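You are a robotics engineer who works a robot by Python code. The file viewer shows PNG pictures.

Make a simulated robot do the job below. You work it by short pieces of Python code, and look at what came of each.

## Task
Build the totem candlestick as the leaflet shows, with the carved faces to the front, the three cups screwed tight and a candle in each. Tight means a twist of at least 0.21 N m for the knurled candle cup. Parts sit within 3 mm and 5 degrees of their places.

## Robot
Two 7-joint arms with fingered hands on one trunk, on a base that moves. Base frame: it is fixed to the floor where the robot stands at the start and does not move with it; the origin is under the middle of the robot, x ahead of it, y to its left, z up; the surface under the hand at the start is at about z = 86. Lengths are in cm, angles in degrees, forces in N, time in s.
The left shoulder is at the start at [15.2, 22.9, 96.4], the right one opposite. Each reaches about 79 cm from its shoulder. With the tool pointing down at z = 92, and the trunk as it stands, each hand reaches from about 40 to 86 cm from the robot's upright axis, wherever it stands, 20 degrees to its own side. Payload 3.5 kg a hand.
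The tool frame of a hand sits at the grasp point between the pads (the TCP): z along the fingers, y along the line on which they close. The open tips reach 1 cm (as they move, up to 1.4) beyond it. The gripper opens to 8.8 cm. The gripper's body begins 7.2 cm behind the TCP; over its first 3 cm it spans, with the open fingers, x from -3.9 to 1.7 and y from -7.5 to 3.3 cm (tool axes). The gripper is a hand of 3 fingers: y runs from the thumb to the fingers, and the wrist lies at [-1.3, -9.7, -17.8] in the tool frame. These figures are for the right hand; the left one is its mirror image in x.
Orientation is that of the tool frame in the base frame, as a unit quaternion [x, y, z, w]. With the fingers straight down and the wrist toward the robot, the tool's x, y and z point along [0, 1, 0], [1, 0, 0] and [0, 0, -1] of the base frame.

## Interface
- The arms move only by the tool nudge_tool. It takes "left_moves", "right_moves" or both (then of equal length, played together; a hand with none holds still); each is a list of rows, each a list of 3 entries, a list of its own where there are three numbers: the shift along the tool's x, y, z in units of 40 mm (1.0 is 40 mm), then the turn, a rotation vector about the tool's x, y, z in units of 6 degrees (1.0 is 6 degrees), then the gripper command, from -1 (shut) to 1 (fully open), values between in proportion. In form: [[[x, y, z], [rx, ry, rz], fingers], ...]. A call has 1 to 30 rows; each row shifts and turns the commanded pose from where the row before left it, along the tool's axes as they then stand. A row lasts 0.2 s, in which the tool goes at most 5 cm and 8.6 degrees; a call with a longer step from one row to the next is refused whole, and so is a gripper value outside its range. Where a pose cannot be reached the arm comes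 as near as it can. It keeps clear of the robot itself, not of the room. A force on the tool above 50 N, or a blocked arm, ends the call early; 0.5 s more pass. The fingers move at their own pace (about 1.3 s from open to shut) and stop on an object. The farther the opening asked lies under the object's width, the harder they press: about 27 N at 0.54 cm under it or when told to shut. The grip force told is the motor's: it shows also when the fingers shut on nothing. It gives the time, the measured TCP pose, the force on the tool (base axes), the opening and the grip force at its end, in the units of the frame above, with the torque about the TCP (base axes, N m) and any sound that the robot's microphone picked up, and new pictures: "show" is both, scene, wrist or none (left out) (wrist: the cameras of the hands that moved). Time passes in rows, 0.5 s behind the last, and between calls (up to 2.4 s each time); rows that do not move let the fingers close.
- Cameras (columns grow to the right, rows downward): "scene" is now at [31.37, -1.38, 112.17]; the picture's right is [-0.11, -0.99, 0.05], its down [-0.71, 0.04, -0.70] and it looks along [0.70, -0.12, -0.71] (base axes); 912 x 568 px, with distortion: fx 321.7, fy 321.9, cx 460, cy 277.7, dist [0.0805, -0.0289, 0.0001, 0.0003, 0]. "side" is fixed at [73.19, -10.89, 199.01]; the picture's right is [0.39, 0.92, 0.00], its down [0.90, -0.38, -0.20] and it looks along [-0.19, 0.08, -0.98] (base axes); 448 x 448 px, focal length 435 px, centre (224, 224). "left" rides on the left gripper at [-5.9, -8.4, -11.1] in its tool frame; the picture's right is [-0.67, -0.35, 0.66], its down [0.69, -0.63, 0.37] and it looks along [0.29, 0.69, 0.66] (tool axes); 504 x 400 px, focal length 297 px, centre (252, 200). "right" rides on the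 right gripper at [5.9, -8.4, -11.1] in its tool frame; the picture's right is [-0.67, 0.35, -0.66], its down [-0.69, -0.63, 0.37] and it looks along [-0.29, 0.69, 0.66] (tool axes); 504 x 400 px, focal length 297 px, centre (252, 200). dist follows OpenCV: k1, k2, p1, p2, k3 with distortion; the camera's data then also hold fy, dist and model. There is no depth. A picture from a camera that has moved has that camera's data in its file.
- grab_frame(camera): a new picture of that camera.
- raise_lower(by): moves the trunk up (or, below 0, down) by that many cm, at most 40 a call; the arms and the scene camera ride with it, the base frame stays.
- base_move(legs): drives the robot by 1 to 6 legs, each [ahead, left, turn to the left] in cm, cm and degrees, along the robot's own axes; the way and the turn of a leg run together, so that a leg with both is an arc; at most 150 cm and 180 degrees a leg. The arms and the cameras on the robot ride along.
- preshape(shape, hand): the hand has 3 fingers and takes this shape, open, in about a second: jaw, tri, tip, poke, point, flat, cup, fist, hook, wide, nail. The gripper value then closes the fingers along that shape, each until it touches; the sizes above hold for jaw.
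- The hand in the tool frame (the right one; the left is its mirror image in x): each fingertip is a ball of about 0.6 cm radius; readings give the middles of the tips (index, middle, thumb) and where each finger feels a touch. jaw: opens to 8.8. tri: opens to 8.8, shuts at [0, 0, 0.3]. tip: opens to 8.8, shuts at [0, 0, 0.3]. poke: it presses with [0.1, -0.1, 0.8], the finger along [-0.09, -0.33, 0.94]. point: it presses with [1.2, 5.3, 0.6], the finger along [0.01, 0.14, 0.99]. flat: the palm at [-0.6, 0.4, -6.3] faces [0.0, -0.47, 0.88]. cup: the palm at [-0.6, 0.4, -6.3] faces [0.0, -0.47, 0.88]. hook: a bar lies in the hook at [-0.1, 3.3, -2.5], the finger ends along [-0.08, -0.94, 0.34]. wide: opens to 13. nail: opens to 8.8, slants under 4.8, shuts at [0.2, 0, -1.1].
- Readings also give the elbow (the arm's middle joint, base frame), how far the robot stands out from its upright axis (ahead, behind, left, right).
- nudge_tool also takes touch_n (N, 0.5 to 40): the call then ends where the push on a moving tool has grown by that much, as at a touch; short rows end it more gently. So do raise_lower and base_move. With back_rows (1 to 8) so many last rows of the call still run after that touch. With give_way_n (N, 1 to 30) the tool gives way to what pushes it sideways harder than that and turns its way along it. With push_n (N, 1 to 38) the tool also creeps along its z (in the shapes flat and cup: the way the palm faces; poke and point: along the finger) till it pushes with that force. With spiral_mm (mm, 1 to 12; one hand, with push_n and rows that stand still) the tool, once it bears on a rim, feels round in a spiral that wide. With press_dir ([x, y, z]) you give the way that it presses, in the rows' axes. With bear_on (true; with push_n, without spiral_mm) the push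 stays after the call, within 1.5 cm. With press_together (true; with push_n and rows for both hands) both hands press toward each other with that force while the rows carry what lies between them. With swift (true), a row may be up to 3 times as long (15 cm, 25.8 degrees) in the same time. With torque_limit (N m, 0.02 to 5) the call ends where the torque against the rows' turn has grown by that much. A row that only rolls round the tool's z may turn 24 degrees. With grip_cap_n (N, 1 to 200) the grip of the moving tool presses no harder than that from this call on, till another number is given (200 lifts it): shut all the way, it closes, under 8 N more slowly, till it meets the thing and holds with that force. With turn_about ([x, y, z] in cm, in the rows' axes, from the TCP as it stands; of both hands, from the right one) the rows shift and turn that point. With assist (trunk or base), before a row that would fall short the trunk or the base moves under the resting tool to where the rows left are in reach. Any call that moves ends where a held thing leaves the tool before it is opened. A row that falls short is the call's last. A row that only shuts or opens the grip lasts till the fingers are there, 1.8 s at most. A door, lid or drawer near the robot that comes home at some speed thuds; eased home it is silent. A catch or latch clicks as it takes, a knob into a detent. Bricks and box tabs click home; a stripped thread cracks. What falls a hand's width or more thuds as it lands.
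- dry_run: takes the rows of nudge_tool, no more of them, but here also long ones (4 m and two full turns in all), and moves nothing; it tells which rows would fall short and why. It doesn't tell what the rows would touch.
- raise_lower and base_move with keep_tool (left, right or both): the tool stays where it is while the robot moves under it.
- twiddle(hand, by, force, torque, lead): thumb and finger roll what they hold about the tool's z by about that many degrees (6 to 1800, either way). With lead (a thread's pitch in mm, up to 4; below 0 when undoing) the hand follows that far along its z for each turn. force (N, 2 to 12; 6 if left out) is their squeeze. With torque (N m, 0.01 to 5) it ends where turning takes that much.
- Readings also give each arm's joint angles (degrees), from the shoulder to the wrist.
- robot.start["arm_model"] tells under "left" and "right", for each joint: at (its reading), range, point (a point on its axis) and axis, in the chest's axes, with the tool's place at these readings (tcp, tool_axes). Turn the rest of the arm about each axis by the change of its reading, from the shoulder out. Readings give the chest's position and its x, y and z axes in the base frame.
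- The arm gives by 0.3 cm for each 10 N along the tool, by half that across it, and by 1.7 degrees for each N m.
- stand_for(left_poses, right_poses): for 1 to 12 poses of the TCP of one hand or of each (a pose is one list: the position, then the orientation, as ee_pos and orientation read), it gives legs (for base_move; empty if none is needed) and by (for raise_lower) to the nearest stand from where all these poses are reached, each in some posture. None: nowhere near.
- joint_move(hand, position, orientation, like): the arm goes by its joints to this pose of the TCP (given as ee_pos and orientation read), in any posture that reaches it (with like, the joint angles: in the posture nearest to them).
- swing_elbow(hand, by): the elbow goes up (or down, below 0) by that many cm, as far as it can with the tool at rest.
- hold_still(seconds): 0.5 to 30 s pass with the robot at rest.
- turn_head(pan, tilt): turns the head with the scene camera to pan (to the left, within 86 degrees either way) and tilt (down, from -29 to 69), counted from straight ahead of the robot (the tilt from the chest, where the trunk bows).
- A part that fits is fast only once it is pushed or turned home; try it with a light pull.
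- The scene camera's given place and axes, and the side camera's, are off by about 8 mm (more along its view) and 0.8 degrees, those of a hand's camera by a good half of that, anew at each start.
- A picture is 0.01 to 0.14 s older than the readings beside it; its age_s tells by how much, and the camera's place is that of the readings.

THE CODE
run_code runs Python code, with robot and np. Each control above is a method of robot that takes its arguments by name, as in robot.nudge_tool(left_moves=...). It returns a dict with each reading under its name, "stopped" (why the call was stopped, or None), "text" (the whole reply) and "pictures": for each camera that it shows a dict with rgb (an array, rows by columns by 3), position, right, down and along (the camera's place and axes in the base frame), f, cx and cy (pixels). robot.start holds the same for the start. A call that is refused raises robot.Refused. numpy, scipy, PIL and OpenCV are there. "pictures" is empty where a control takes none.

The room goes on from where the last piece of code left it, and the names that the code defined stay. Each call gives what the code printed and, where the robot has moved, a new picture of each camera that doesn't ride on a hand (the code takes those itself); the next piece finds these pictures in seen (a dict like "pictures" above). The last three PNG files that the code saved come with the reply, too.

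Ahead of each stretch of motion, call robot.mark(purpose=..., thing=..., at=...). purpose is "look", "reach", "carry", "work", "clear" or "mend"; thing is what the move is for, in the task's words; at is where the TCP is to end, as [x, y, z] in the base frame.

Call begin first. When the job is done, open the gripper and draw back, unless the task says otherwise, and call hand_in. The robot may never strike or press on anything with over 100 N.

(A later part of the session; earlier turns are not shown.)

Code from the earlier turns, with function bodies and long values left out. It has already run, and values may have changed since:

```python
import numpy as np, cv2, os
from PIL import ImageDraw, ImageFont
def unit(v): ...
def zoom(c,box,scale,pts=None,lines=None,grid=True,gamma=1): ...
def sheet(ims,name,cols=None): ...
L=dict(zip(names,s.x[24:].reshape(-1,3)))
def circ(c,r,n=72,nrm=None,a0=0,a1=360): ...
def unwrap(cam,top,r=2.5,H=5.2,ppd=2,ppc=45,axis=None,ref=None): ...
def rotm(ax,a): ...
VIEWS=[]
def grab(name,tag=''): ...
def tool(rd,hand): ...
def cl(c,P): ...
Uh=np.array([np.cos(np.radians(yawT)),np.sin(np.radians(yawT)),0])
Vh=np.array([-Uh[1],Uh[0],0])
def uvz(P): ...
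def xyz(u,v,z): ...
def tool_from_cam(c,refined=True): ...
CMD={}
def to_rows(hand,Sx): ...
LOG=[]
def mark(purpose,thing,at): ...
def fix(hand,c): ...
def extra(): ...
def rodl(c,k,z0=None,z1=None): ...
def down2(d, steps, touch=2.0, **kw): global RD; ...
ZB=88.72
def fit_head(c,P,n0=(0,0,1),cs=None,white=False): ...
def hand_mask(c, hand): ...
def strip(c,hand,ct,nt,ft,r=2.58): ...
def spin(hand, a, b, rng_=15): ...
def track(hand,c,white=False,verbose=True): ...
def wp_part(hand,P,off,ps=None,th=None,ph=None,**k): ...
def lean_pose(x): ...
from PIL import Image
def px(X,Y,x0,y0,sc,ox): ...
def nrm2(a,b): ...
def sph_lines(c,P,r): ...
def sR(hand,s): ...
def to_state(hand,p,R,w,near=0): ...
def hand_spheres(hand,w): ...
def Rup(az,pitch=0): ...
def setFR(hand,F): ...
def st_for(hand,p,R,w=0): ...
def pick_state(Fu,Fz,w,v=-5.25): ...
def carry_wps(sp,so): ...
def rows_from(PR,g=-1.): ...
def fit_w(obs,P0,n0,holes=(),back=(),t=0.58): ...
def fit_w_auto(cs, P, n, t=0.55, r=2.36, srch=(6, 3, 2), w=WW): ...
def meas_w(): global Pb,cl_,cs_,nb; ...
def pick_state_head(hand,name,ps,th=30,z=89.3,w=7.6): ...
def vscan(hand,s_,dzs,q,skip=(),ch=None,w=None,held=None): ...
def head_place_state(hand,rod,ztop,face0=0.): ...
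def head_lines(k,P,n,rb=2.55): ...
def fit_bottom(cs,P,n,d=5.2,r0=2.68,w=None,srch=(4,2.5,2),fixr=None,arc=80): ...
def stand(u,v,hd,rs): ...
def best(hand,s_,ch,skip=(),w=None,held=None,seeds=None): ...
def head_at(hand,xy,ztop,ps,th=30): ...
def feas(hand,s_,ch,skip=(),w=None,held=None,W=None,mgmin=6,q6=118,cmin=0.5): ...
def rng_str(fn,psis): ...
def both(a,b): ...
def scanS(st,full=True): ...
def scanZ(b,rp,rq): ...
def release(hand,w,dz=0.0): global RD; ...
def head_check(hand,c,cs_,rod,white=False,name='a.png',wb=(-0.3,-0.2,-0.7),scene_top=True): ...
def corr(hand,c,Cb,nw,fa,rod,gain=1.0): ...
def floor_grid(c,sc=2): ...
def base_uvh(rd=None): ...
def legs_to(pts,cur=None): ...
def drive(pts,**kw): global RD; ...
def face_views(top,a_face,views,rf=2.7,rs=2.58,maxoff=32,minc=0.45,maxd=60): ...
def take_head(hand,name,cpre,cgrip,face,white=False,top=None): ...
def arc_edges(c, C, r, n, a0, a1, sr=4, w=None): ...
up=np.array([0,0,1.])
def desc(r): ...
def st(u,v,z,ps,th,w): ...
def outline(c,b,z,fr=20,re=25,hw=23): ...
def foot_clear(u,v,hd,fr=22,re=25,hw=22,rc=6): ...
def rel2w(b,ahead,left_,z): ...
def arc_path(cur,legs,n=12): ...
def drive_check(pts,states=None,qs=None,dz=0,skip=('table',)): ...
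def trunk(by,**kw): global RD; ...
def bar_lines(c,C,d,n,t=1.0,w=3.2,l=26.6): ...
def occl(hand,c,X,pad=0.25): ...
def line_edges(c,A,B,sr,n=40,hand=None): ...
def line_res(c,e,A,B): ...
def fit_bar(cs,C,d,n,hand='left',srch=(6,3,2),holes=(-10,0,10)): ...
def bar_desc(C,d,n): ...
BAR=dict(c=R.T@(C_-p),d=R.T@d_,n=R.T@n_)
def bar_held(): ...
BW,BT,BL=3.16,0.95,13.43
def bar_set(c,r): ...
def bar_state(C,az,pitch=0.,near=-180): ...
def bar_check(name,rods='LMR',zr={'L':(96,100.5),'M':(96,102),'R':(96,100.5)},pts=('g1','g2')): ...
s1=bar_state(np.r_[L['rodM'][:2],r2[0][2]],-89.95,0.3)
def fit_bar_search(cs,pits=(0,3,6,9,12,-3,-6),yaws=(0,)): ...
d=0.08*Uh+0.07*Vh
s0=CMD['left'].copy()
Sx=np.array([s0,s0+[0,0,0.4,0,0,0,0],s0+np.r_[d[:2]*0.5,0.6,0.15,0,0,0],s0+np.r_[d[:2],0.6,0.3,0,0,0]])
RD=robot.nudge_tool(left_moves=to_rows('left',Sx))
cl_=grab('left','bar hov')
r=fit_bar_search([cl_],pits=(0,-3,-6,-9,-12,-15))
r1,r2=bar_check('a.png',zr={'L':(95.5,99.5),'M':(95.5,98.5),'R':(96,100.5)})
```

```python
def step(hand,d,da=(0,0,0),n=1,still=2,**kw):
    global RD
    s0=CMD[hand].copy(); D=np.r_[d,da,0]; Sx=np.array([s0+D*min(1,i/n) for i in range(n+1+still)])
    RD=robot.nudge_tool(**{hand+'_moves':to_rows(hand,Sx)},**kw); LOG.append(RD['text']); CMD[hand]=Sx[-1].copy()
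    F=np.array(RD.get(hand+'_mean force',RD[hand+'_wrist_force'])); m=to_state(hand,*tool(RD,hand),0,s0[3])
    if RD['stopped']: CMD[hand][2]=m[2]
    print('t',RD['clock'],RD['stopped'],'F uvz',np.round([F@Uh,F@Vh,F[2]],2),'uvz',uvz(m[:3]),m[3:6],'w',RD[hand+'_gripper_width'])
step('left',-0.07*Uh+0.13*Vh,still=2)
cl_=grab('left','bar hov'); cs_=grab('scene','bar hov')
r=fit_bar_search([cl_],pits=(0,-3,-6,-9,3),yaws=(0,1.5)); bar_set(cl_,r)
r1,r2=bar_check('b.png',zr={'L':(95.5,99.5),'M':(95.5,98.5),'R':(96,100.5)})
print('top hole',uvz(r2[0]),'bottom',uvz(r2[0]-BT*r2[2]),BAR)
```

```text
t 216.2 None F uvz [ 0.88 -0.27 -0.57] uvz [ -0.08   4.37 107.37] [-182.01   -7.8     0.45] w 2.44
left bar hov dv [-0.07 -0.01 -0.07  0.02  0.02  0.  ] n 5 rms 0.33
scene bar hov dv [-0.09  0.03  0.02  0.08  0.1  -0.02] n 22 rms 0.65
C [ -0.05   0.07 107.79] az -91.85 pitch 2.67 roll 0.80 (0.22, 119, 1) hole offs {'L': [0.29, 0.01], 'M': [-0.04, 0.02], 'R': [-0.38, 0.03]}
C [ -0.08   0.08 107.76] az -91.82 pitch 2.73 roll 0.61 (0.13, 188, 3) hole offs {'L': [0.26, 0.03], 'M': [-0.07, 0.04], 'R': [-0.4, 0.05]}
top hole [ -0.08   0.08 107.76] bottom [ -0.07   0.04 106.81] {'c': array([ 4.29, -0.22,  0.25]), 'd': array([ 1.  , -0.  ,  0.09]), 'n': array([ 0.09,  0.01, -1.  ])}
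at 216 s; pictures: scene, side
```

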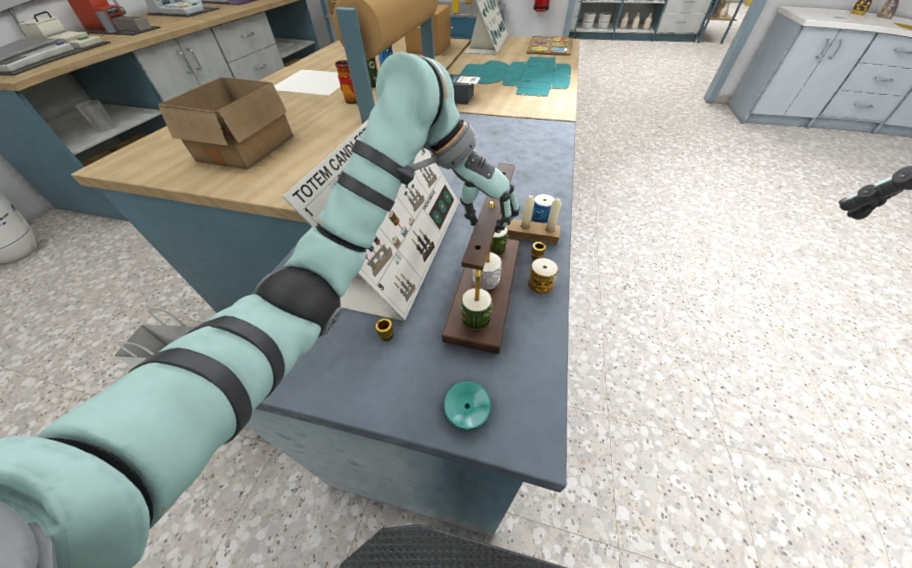

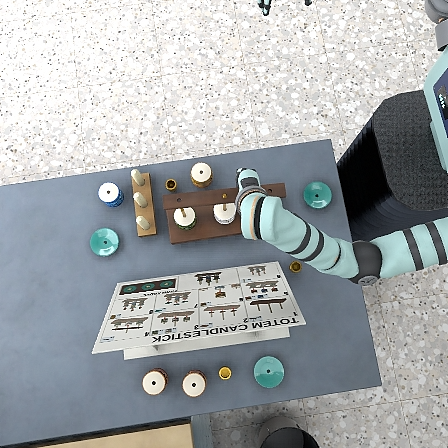

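```python
mark('carry','cross bar',xyz(0,4.3,96))
s0=CMD['left'].copy()
Sx=np.array([s0,s0+[0,0,0.05,0.8,0.5,0,0],s0+[0,0,0.1,1.5,1.2,0,0],s0+[0,0,-0.1,1.5,1.2,0,0],s0+[0,0,-0.35,1.5,1.2,0,0],s0+[0,0,-0.45,1.5,1.2,0,0],s0+[0,0,-0.45,1.5,1.2,0,0],s0+[0,0,-0.45,1.5,1.2,0,0]])
RD=robot.nudge_tool(left_moves=to_rows('left',Sx),grip_cap_n=24); LOG.append(RD['text']); CMD['left']=Sx[-1].copy(); F=np.array(RD['left_mean force']); print(RD['stopped'],F@Uh,F@Vh,F[2],RD['left_gripper_width'],RD['left_gripper_force'],RD['left_touch'])
def bar_meas(name='a.png',pits=(0,-3,3,6,-6),zr={'L':(95.5,99.5),'M':(95.5,98.5),'R':(96,100.5)},**k):
    global cl_,cs_,r1,r2
    cl_=grab('left','bar hov'); cs_=grab('scene','bar hov')
    r=fit_bar_search([cl_],pits=pits,yaws=(0,1.5,-1.5)); bar_set(cl_,r)
    r1,r2=bar_check(name,zr=zr,**k); bar_set(cl_,r2)
    print('top hole',uvz(r2[0]),'bottom',uvz(r2[0]-BT*r2[2]),BAR['c'],'droop %.1f yaw %.1f'%(np.degrees(BAR['d'][2]),np.degrees(BAR['d'][1])))
bar_meas('c.png')
```

```text
None 0.2869386376428171 -0.31947804029022736 -0.56 2.17 24.1 [[-0.58, 1.46, 0.31], [0.93, 1.37, 0.35], [0.11, -1.79, 0.23]]
left bar hov dv [ 0.03 -0.14  0.07 -0.08  0.01 -0.01] n 5 rms 0.46
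scene bar hov dv [-0.09  0.04 -0.    0.07  0.11 -0.02] n 21 rms 0.42
C [ -0.06   0.1  107.19] az -90.78 pitch 1.41 roll 0.90 (0.14, 116, 1) hole offs {'L': [0.1, 0.08], 'M': [-0.05, 0.08], 'R': [-0.19, 0.07]}
C [ -0.08   0.09 107.16] az -90.77 pitch 1.42 roll 0.71 (0.15, 185, 3) hole offs {'L': [0.08, 0.07], 'M': [-0.07, 0.07], 'R': [-0.21, 0.07]}
top hole [ -0.08   0.09 107.16] bottom [ -0.07   0.07 106.21] [ 4.27 -0.11  0.25] droop 5.0 yaw 0.8
at 218 s; pictures: scene, side
```

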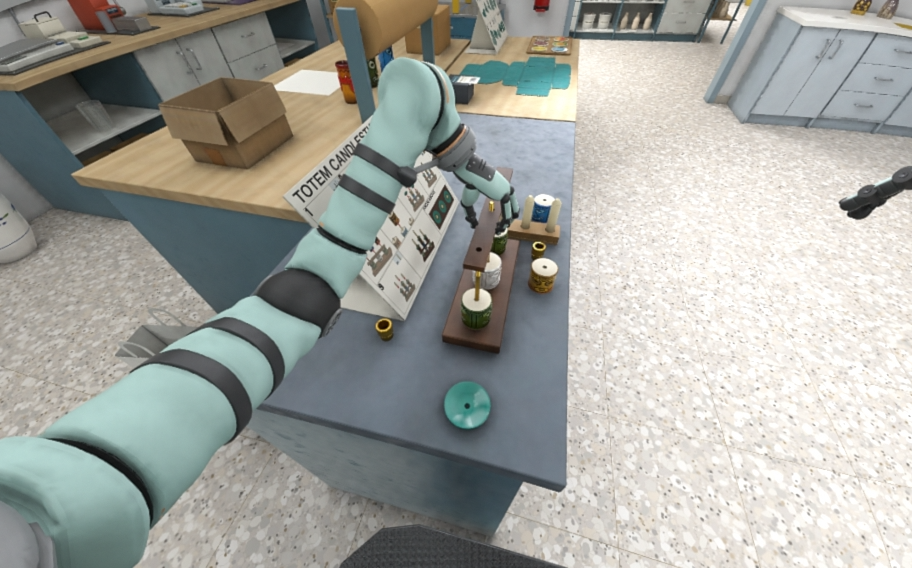

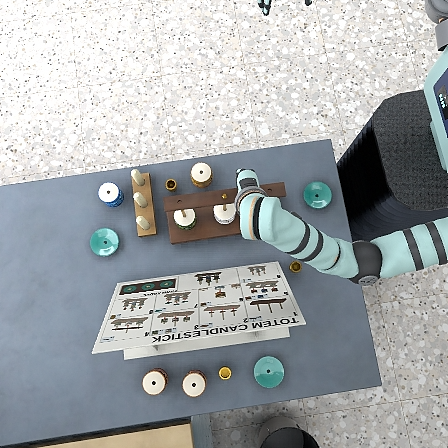

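```python
def bar_down(dz,off,yaw,pitch,rows=(0.1,0.25,0.45,0.6,0.6,0.5,0.3),touch=3,gain=1.0):
    # off: wanted shift (u,v) of the middle hole; yaw, pitch: wanted turn about that hole
    s0=CMD['left']; R=sR('left',s0); C=s0[:3]+R@BAR['c']; Q=rotm(up,np.radians(yaw))@rotm(unit(np.cross(R@BAR['d'],up)),np.radians(pitch))
    s1=to_state('left',C+off[0]*Uh+off[1]*Vh+Q@(s0[:3]-C),Q@R,0,s0[3]); d=(s1-s0)[:6]; print(d); d[2]-=dz
    down2({'left':tuple(d)},list(rows),touch=touch)
bar_down(2.8,(0.05,-0.055),0.75,-1.0)
bar_meas('b.png',zr={'L':(95.5,98.5),'M':(95.5,98.5),'R':(96,99)})
```

```text
[-0.02 -0.05  0.07  0.75  1.    0.01]
t 219.9 stop: stopped in row 7 (left hand): the force on the tool changed by as much as was asked; the commanded pose now lies on the row's line, as far along as the tool got
left z 104.63 dev [ 0.13 -0.12  0.   -0.44 -0.08  0.5 ] F [-0.5, 0.1, -0.7] T [0.06, -0.01, -0.03] w 2.15 gf 23.8
   left_touch : [[-0.56, 1.41, 0.33], [0.76, 1.39, 0.36], [-0.11, -1.84, 0.19]]
left bar hov dv [ 0.1   0.   -0.04  0.01 -0.01 -0.09] n 5 rms 0.5
scene bar hov dv [-0.09  0.05 -0.01  0.06  0.11 -0.02] n 18 rms 0.43
C [  0.14   0.07 104.62] az -89.04 pitch -1.75 roll 0.82 (0.18, 118, 1) hole offs {'L': [-0.0, 0.1], 'M': [0.15, 0.1], 'R': [0.31, 0.1]}
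C [  0.13   0.06 104.61] az -89.08 pitch -1.81 roll 0.73 (0.18, 181, 3) hole offs {'L': [-0.01, 0.09], 'M': [0.15, 0.09], 'R': [0.3, 0.09]}
top hole [  0.13   0.06 104.61] bottom [  0.15   0.09 103.66] [ 4.2  -0.23  0.42] droop 7.4 yaw -0.4
at 220 s; pictures: scene, side
```

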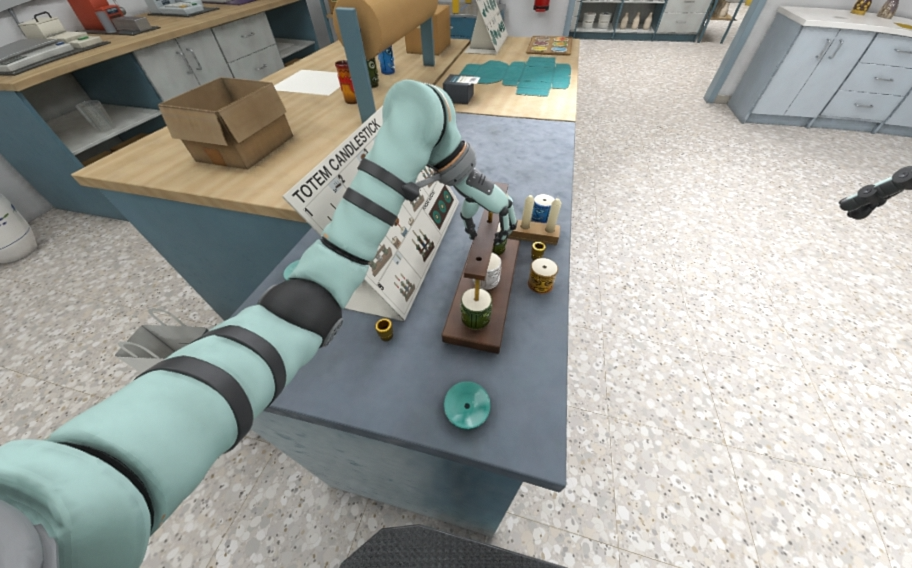

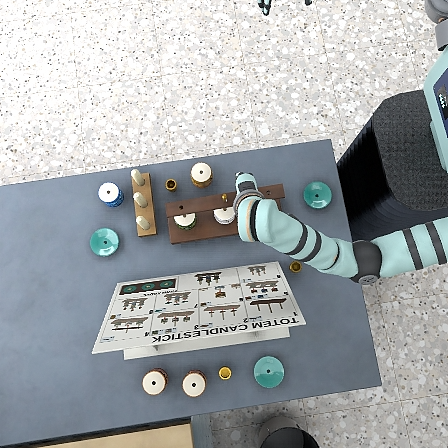

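```python
bar_down(0.3,(-0.11,-0.06),-0.8,1.4,rows=(0.1,0.1,0.1),touch=0)
bar_meas('a.png',zr={'L':(95.5,98.5),'M':(95.5,98.5),'R':(96,99)})
```

```text
[-0.06 -0.04 -0.1  -0.8  -1.4   0.01]
t 220.7 stop: None
left z 104.2 dev [ 0.14 -0.03 -0.03 -0.21  0.27  0.57] F [-0.3, -0.5, -0.1] T [0.0, 0.0, 0.03] w 2.15 gf 23.9
   left_touch : [[-0.64, 1.42, 0.31], [0.79, 1.41, 0.31], [-0.16, -1.88, 0.19]]
left bar hov dv [ 0.08 -0.08  0.13 -0.05  0.01  0.04] n 5 rms 0.52
scene bar hov dv [-0.1   0.07  0.    0.05  0.09 -0.02] n 19 rms 0.49
C [  0.14   0.09 104.51] az -88.79 pitch 0.75 roll 0.89 (0.13, 116, 1) hole offs {'L': [-0.04, 0.08], 'M': [0.16, 0.08], 'R': [0.36, 0.08]}
C [  0.12   0.08 104.48] az -88.65 pitch 0.96 roll 0.52 (0.13, 198, 3) hole offs {'L': [-0.09, 0.07], 'M': [0.13, 0.07], 'R': [0.36, 0.07]}
top hole [  0.12   0.08 104.48] bottom [  0.13   0.07 103.53] [ 4.18 -0.29  0.33] droop 5.8 yaw -1.4
at 221 s; pictures: scene, side
```

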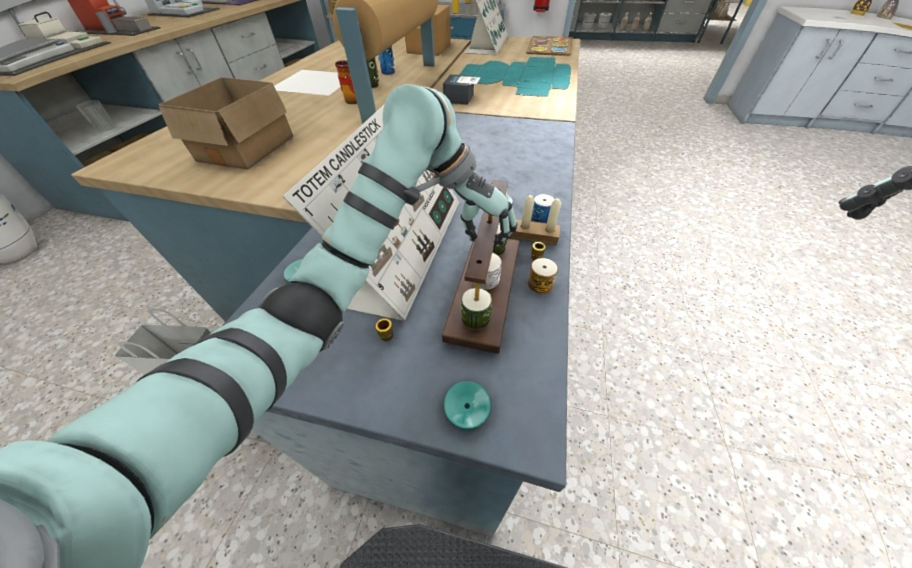

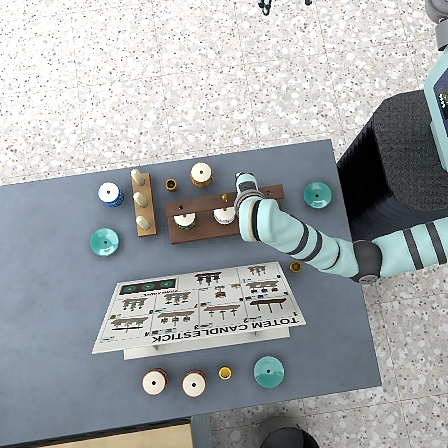

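```python
V=VIEWS if isinstance(VIEWS,list) else list(VIEWS.values())
c0=[c for c in V if c.name=='scene' and c.tag=='S0'][0]
for c in (c0,cs_):
    top=np.r_[L['rodL'][:2],94.95]; print(c.tag,'L head',uvz(c.onz(c.proj(fit_head(c,top)[0]),94.95)))
def base_lines(c,du=0,dv=0,a=0):
    Q=[xyz(du+x-y*np.radians(a),dv+y+x*np.radians(a),ZB) for x,y in((5.5,15),(-5.5,15),(-5.5,-15),(5.5,-15),(5.5,15))]
    return [c.proj(p_+np.linspace(0,1,12)[:,None]*(q_-p_)) for p_,q_ in zip(Q[:-1],Q[1:])]
sd0=[c for c in V if c.name=='side' and c.tag=='F3'][0]; sd1=grab('side','x')
sheet([zoom(c,(435,195,535,355),5.5,lines=base_lines(c)+rodl(c,'L',95)+rodl(c,'M',104),gamma=0.6) for c in (c0,cs_)]+[zoom(c,(160,180,290,250),5.5,lines=base_lines(c),gamma=0.7) for c in (sd0,sd1)],'a.png',2)
sheet([zoom(cl_,(100,40,504,400),2.5,lines=sum([rodl(cl_,k,95) for k in 'LMR'],[]),gamma=0.7)],'b.png')
```

```text
S0 L head [ 0.03  9.99 94.95]
bar hov L head [ 0.02  9.96 94.95]
at 221 s; pictures: a.png, b.png
```

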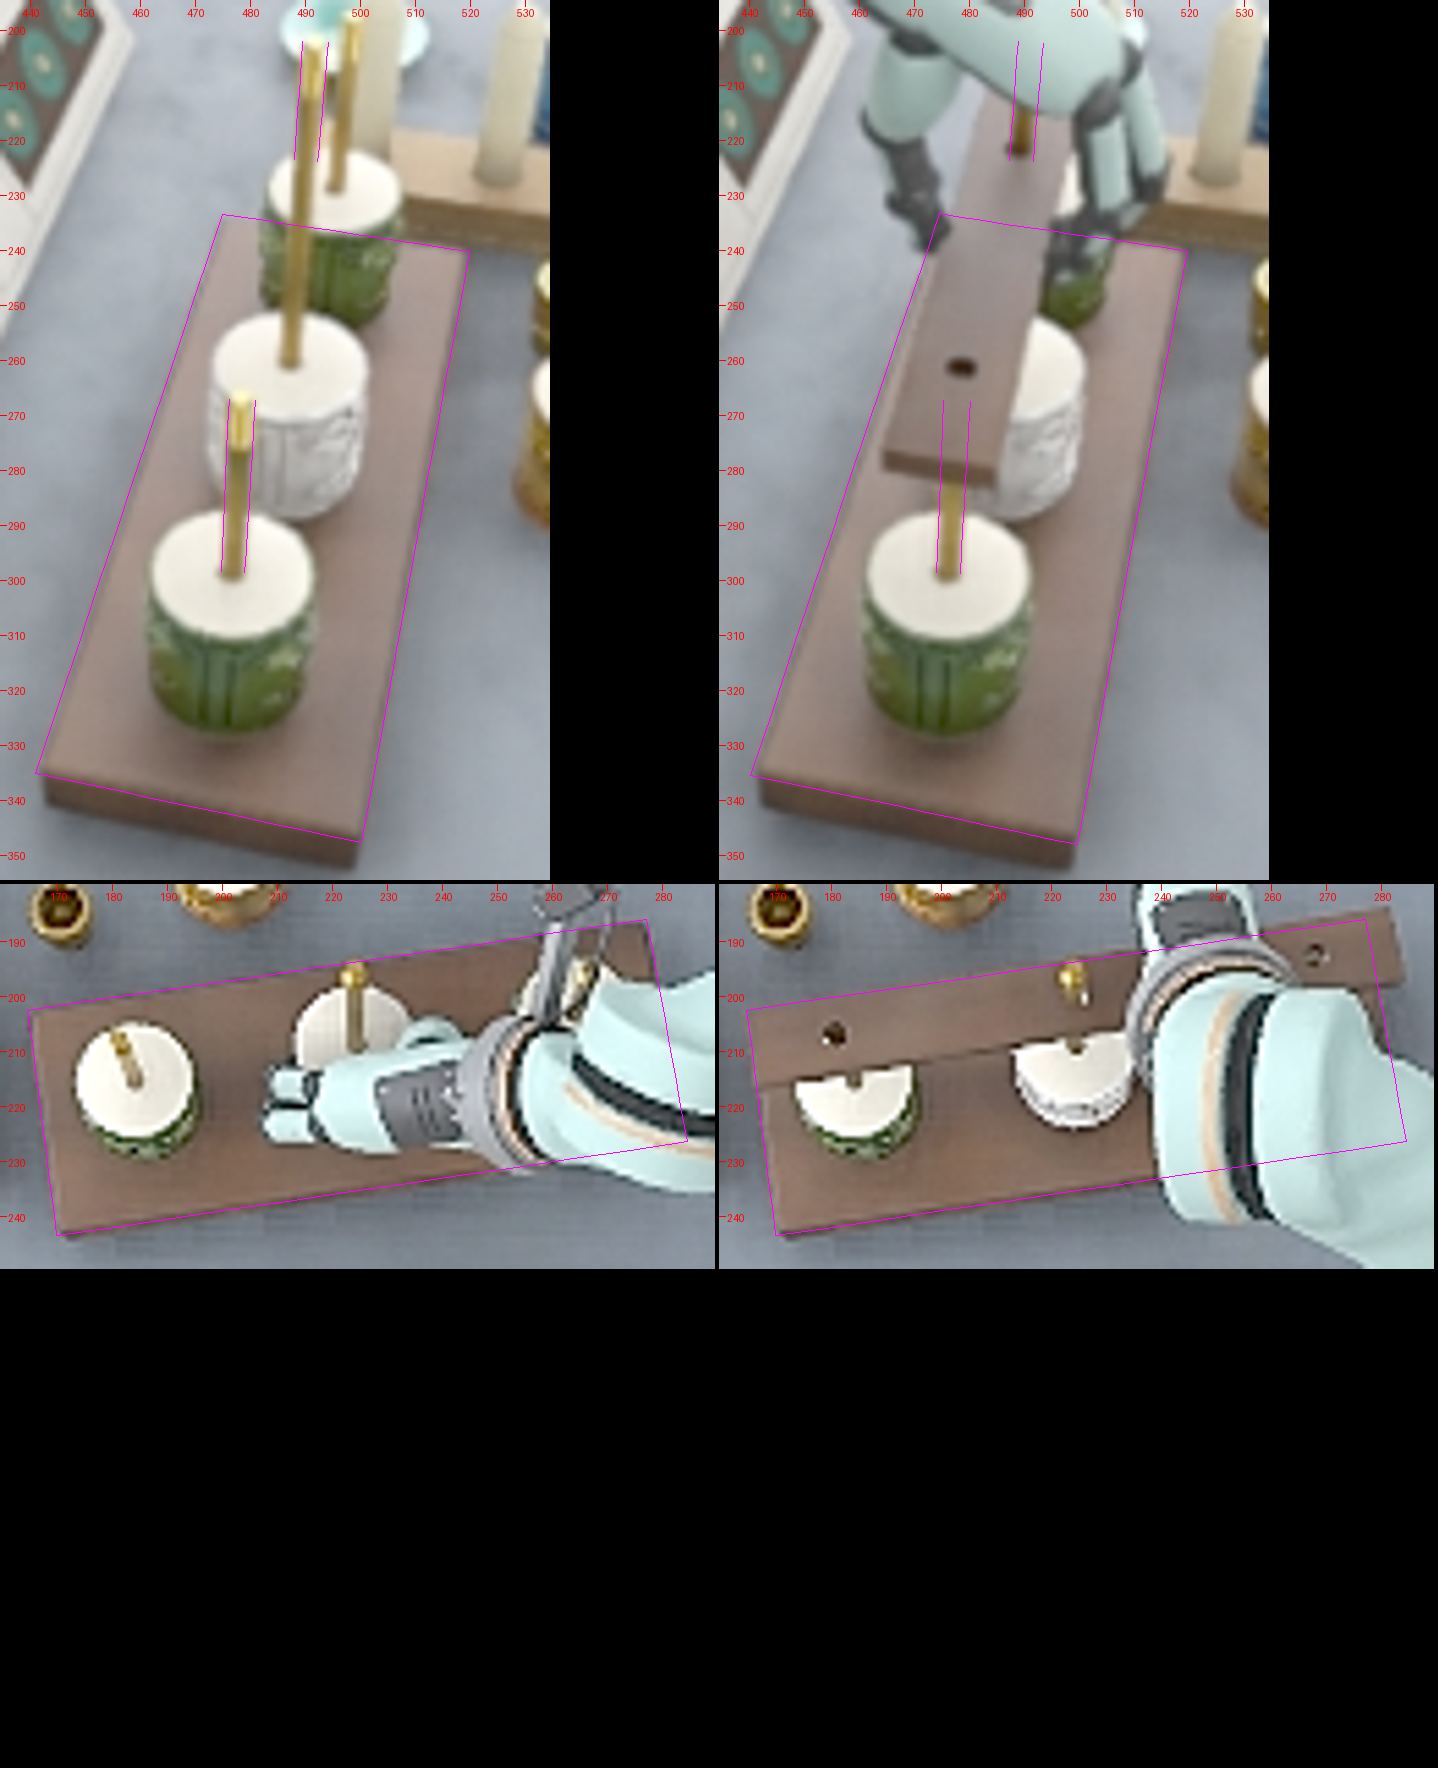

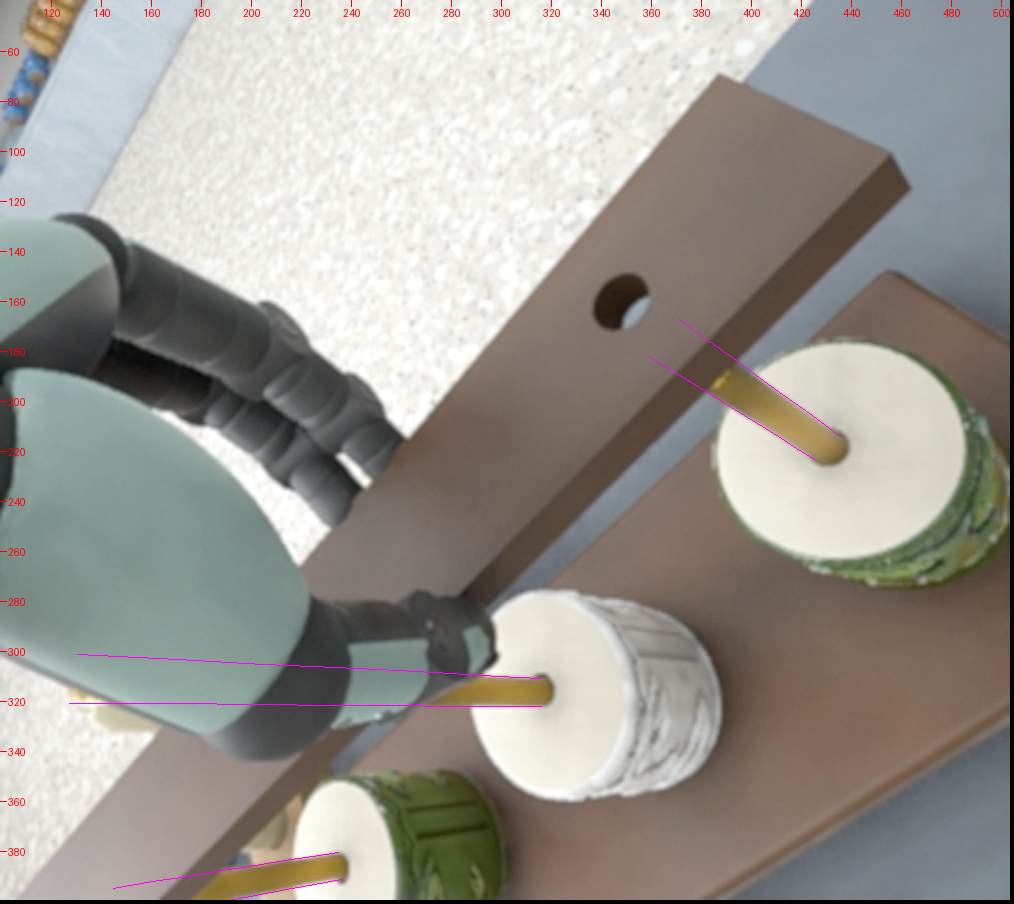

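```python
step('left',-0.04*Uh-0.08*Vh+[0,0,0.0],(-1.5,0,0),n=2,still=2)
bar_meas('c.png',zr={'L':(95.5,98.5),'M':(95.5,98.5),'R':(96,99)})
```

```text
t 221.6 None F uvz [ 0.42 -0.13 -0.7 ] uvz [ -0.27   4.2  104.26] [-181.92   -6.97    0.49] w 2.14
left bar hov dv [ 0.12  0.04  0.07 -0.   -0.01  0.02] n 4 rms 0.43
scene bar hov dv [-0.1   0.05 -0.01  0.07  0.11 -0.02] n 19 rms 0.43
C [ -0.05   0.01 104.55] az -90.20 pitch 0.90 roll 0.60 (0.14, 120, 1) hole offs {'L': [0.0, 0.0], 'M': [-0.04, -0.0], 'R': [-0.09, -0.01]}
C [ -0.07   0.   104.52] az -90.00 pitch 1.17 roll 0.23 (0.12, 201, 3) hole offs {'L': [-0.06, -0.01], 'M': [-0.07, -0.01], 'R': [-0.08, -0.02]}
top hole [ -0.07   0.   104.52] bottom [ -0.07  -0.01 103.57] [ 4.17 -0.31  0.34] droop 5.8 yaw -1.8
at 222 s; pictures: scene, side
```

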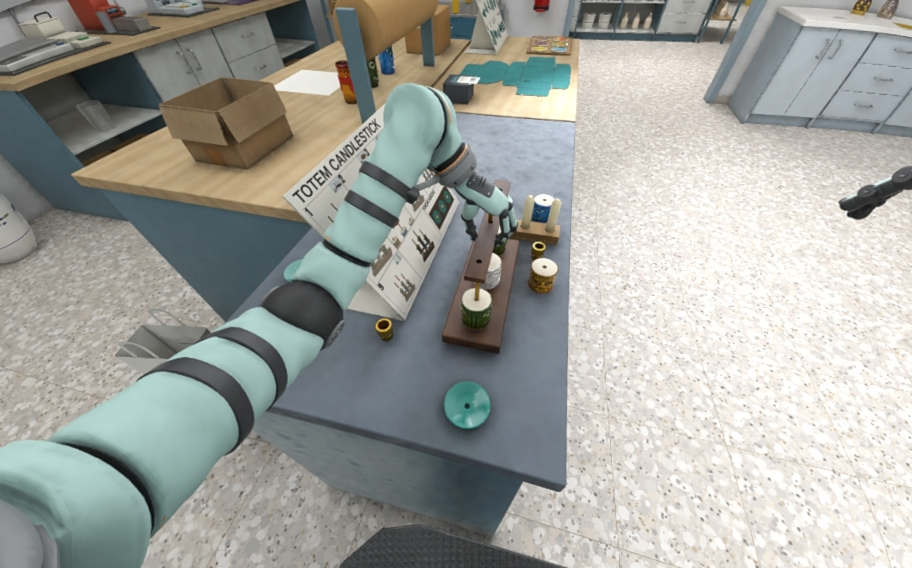

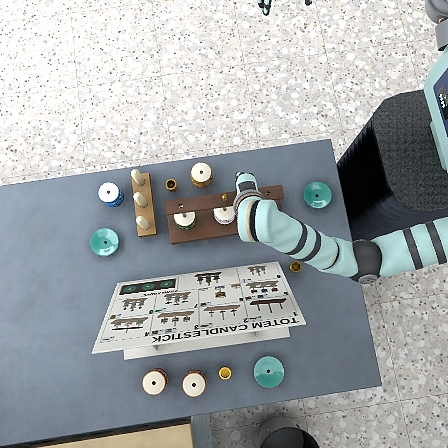

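```python
bar_down(1.7,(0.05,0.0),0.05,-0.5,rows=(0.1,0.2,0.25,0.3,0.3,0.3,0.25),touch=3)
bar_meas('a.png',zr={'L':(95.5,97.5),'M':(95.5,97.5),'R':(95.5,98)})
```

```text
[ 0.05 -0.01  0.04  0.05  0.5  -0.02]
t 223.4 stop: None
left z 102.77 dev [ 0.11 -0.11  0.21 -0.41 -0.03  0.24] F [-0.1, 0.1, 0.7] T [-0.04, -0.01, 0.02] w 2.14 gf 24.1
   left_touch : [[-0.61, 1.43, 0.28], [0.83, 1.4, 0.28], [-0.07, -1.8, 0.21]]
left bar hov dv [ 0.   -0.09 -0.01 -0.03 -0.    0.01] n 2 rms 0.32
scene bar hov dv [-0.1   0.04 -0.01  0.08  0.1  -0.03] n 12 rms 0.49
C [ -0.08   0.03 103.11] az -90.80 pitch 4.47 roll 0.58 (0.11, 106, 1) hole offs {'L': [0.08, -0.07], 'M': [-0.07, -0.04], 'R': [-0.22, -0.02]}
C [ -0.07   0.03 103.13] az -90.74 pitch 4.57 roll 0.67 (0.15, 174, 3) hole offs {'L': [0.08, -0.07], 'M': [-0.06, -0.04], 'R': [-0.2, -0.02]}
top hole [ -0.07   0.03 103.13] bottom [ -0.06  -0.04 102.18] [ 4.17 -0.26 -0.  ] droop 1.9 yaw -1.0
at 223 s; pictures: scene, side
```

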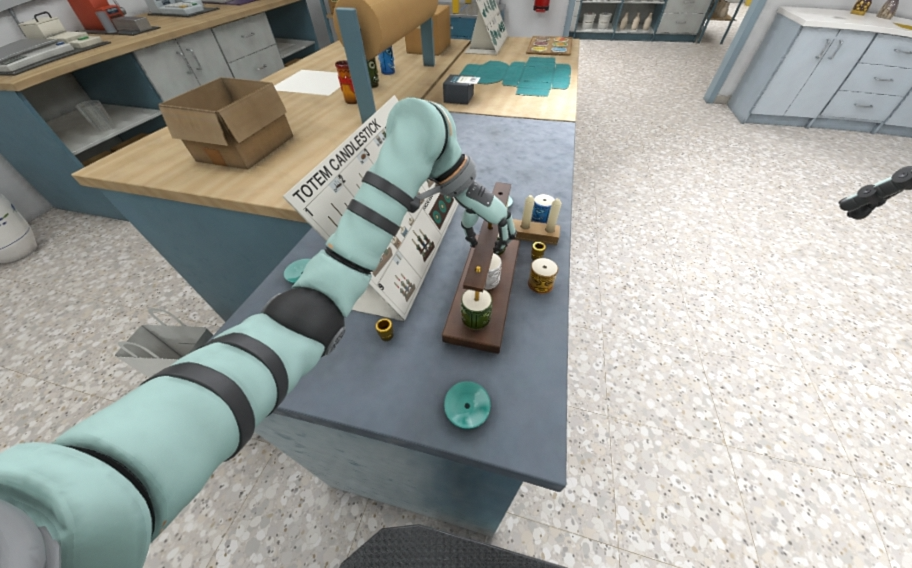

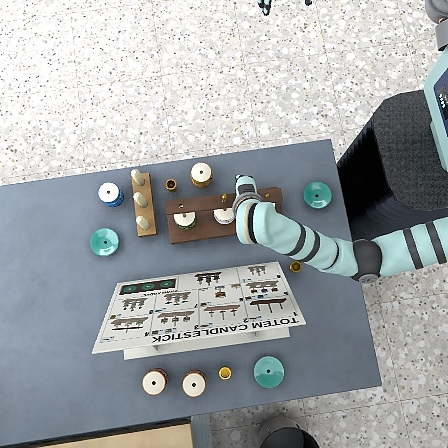

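```python
def about(hand,s0,C,yaw=0,pitch=0,d=(0,0,0)):
    R=sR(hand,s0); Q=rotm(up,np.radians(yaw))@rotm(unit(np.cross(R@BAR['d'],up)),np.radians(pitch))
    return to_state(hand,C+np.asarray(d)+Q@(s0[:3]-C),Q@R,s0[6],s0[3])
s0=CMD['left'].copy(); R=sR('left',s0); CL=s0[:3]+R@(BAR['c']-10*BAR['d']-0.5*BAR['n'])
Sx=np.array([s0]+[about('left',s0,CL,y,p_,-0.02*Uh+0.03*Vh) for y,p_ in((0.5,0),(0.95,0),(1.05,-0.5),(1.05,-1.5),(1.0,-2.7),(0.9,-3.7),(0.9,-3.7),(0.9,-3.7))])
RD=robot.nudge_tool(left_moves=to_rows('left',Sx)); LOG.append(RD['text']); CMD['left']=Sx[-1].copy(); F=np.array(RD['left_mean force']); print(RD['stopped'],F@Uh,F@Vh,F[2],RD['left_gripper_width'])
bar_meas('b.png',zr={'L':(95.5,97.5),'M':(95.5,97.5),'R':(95.5,98)})
```

```text
None -0.33973579479088634 0.07924386246142198 -0.77 2.14
left bar hov dv [ 0.02 -0.06 -0.01 -0.02 -0.01  0.01] n 2 rms 0.23
scene bar hov dv [-0.1   0.03 -0.02  0.07  0.11 -0.03] n 12 rms 0.46
C [ -0.    -0.03 102.02] az -90.41 pitch -3.87 roll 0.69 (0.14, 107, 1) hole offs {'L': [0.09, 0.02], 'M': [0.01, 0.04], 'R': [-0.07, 0.05]}
C [  0.04  -0.04 102.08] az -90.36 pitch -3.83 roll 0.82 (0.17, 163, 2) hole offs {'L': [0.12, 0.0], 'M': [0.05, 0.02], 'R': [-0.02, 0.04]}
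top hole [  0.04  -0.04 102.08] bottom [  0.05   0.02 101.13] [ 4.2  -0.26  0.32] droop 6.8 yaw -0.6
at 225 s; pictures: scene, side
```

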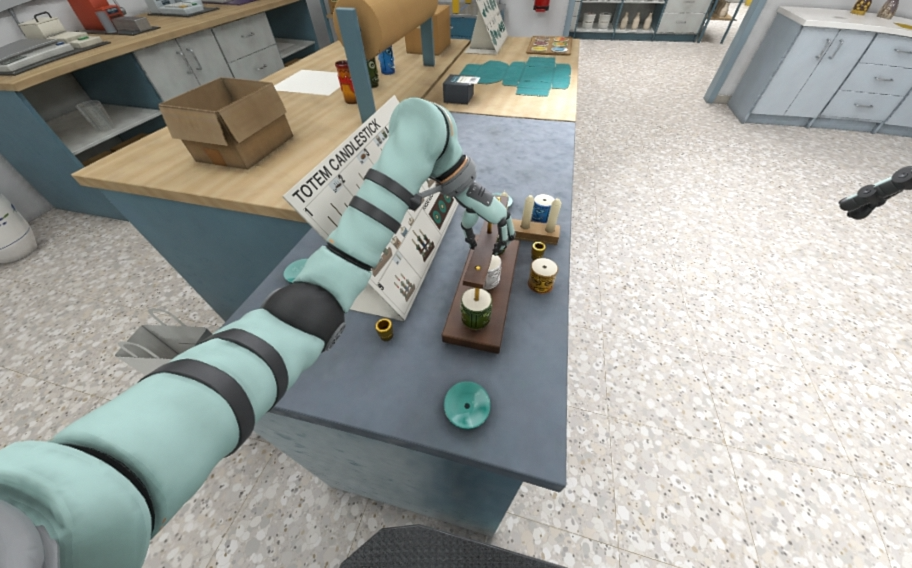

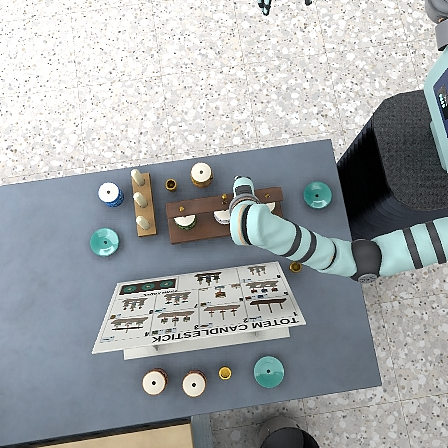

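```python
bar_down(6.3,(-0.04,-0.01),0.1,2.8,rows=(0.15,0.4,0.7,0.9,0.9,0.9,0.9,0.7,0.4,0.2,0.15),touch=3.5)
bar_meas('c.png',rods='',zr=None,pts=())
```

```text
[-0.05  0.   -0.21  0.11 -2.8   0.03]
t 228.5 stop: None
left z 95.88 dev [ 0.2  -0.04  0.2  -0.11 -0.05  0.17] F [-1.1, 0.1, 0.9] T [0.03, 0.02, 0.03] w 2.14 gf 23.6
   left_touch : [[-0.64, 1.39, 0.29], [0.78, 1.51, 0.3], [-0.08, -1.8, 0.21]]
left bar hov dv [0. 0. 0. 0. 0. 0.] n 0 rms 0.0
scene bar hov dv [-0.09  0.06  0.03  0.08  0.1  -0.04] n 21 rms 0.81
C [ 0.04 -0.06 96.05] az -90.09 pitch 0.14 roll 0.85 (0.13, 111, 1) hole offs {'L': [0.08, -0.06], 'M': [0.06, -0.06], 'R': [0.03, -0.07]}
C [-0.04 -0.06 95.92] az -90.42 pitch -0.35 roll 0.53 (0.15, 170, 2) hole offs {'L': [0.05, -0.05], 'M': [-0.03, -0.06], 'R': [-0.12, -0.06]}
top hole [-0.04 -0.06 95.92] bottom [-0.03 -0.06 94.97] [ 4.2  -0.15  0.35] droop 5.9 yaw -0.0
at 229 s; pictures: scene, side
```

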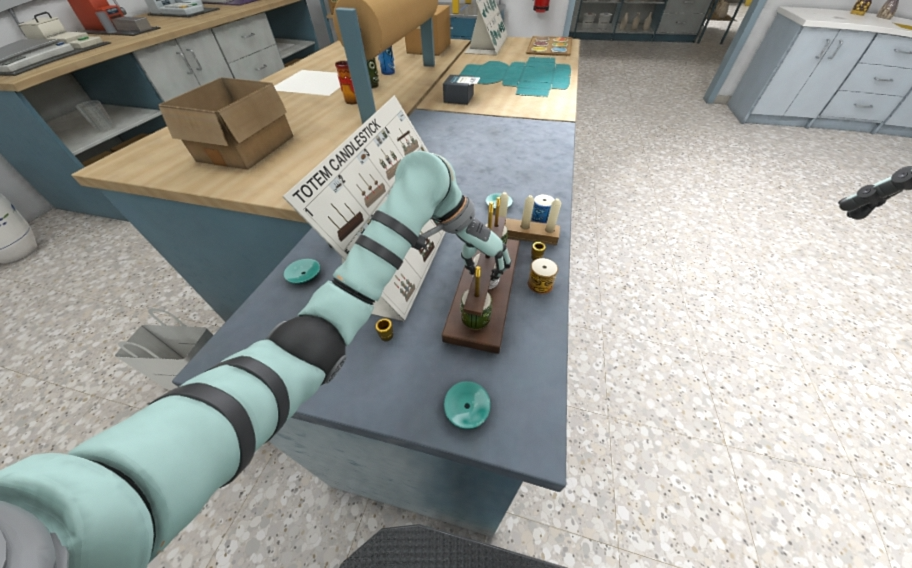

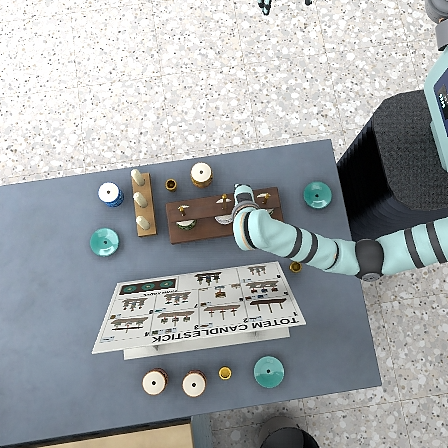

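```python
V=VIEWS if isinstance(VIEWS,list) else list(VIEWS.values())
cs4=[[c for c in V if c.name=='left' and c.tag==t][0] for t in ('S0','bar pre','bar gripped','bar lifted')]
ims=[];ims2=[]
for nm in ('r1','r2'):
    print(nm,uvz(L[nm]))
    for c in cs4:
        u=c.proj(L[nm]-[0,0,2.7]); v=c.p-L[nm]; va=np.degrees(np.arctan2(np.cross(-Uh,v)[2],-Uh@v))
        ims.append(zoom(c,(u[0]-32,u[1]-32,u[0]+32,u[1]+32),6,lines=[cl(c,circ(L[nm],2.545))],gamma=0.7))
        I,ok=unwrap(c,L[nm],r=2.62,H=5.4,ppd=2,ppc=45,ref=-Uh); I=(255*(I/255)**0.7).astype(np.uint8); im=Image.fromarray(I[:,0:388]); dd=ImageDraw.Draw(im)
        for a in range(-180,1,30): dd.line([((a+180)*2,0),((a+180)*2,12)],fill=(255,0,0)); dd.text(((a+180)*2+2,0),str(a),fill=(255,0,0))
        dd.text((5,245),'%s view %.0f'%(nm,va),fill=(0,255,0)); ims2.append(im)
sheet(ims,'a.png',4); sheet(ims2,'b.png',4)
```

```text
r1 [ 38.34 -22.73  91.6 ]
r2 [ 40.17 -13.42  91.6 ]
at 229 s; pictures: a.png, b.png
```

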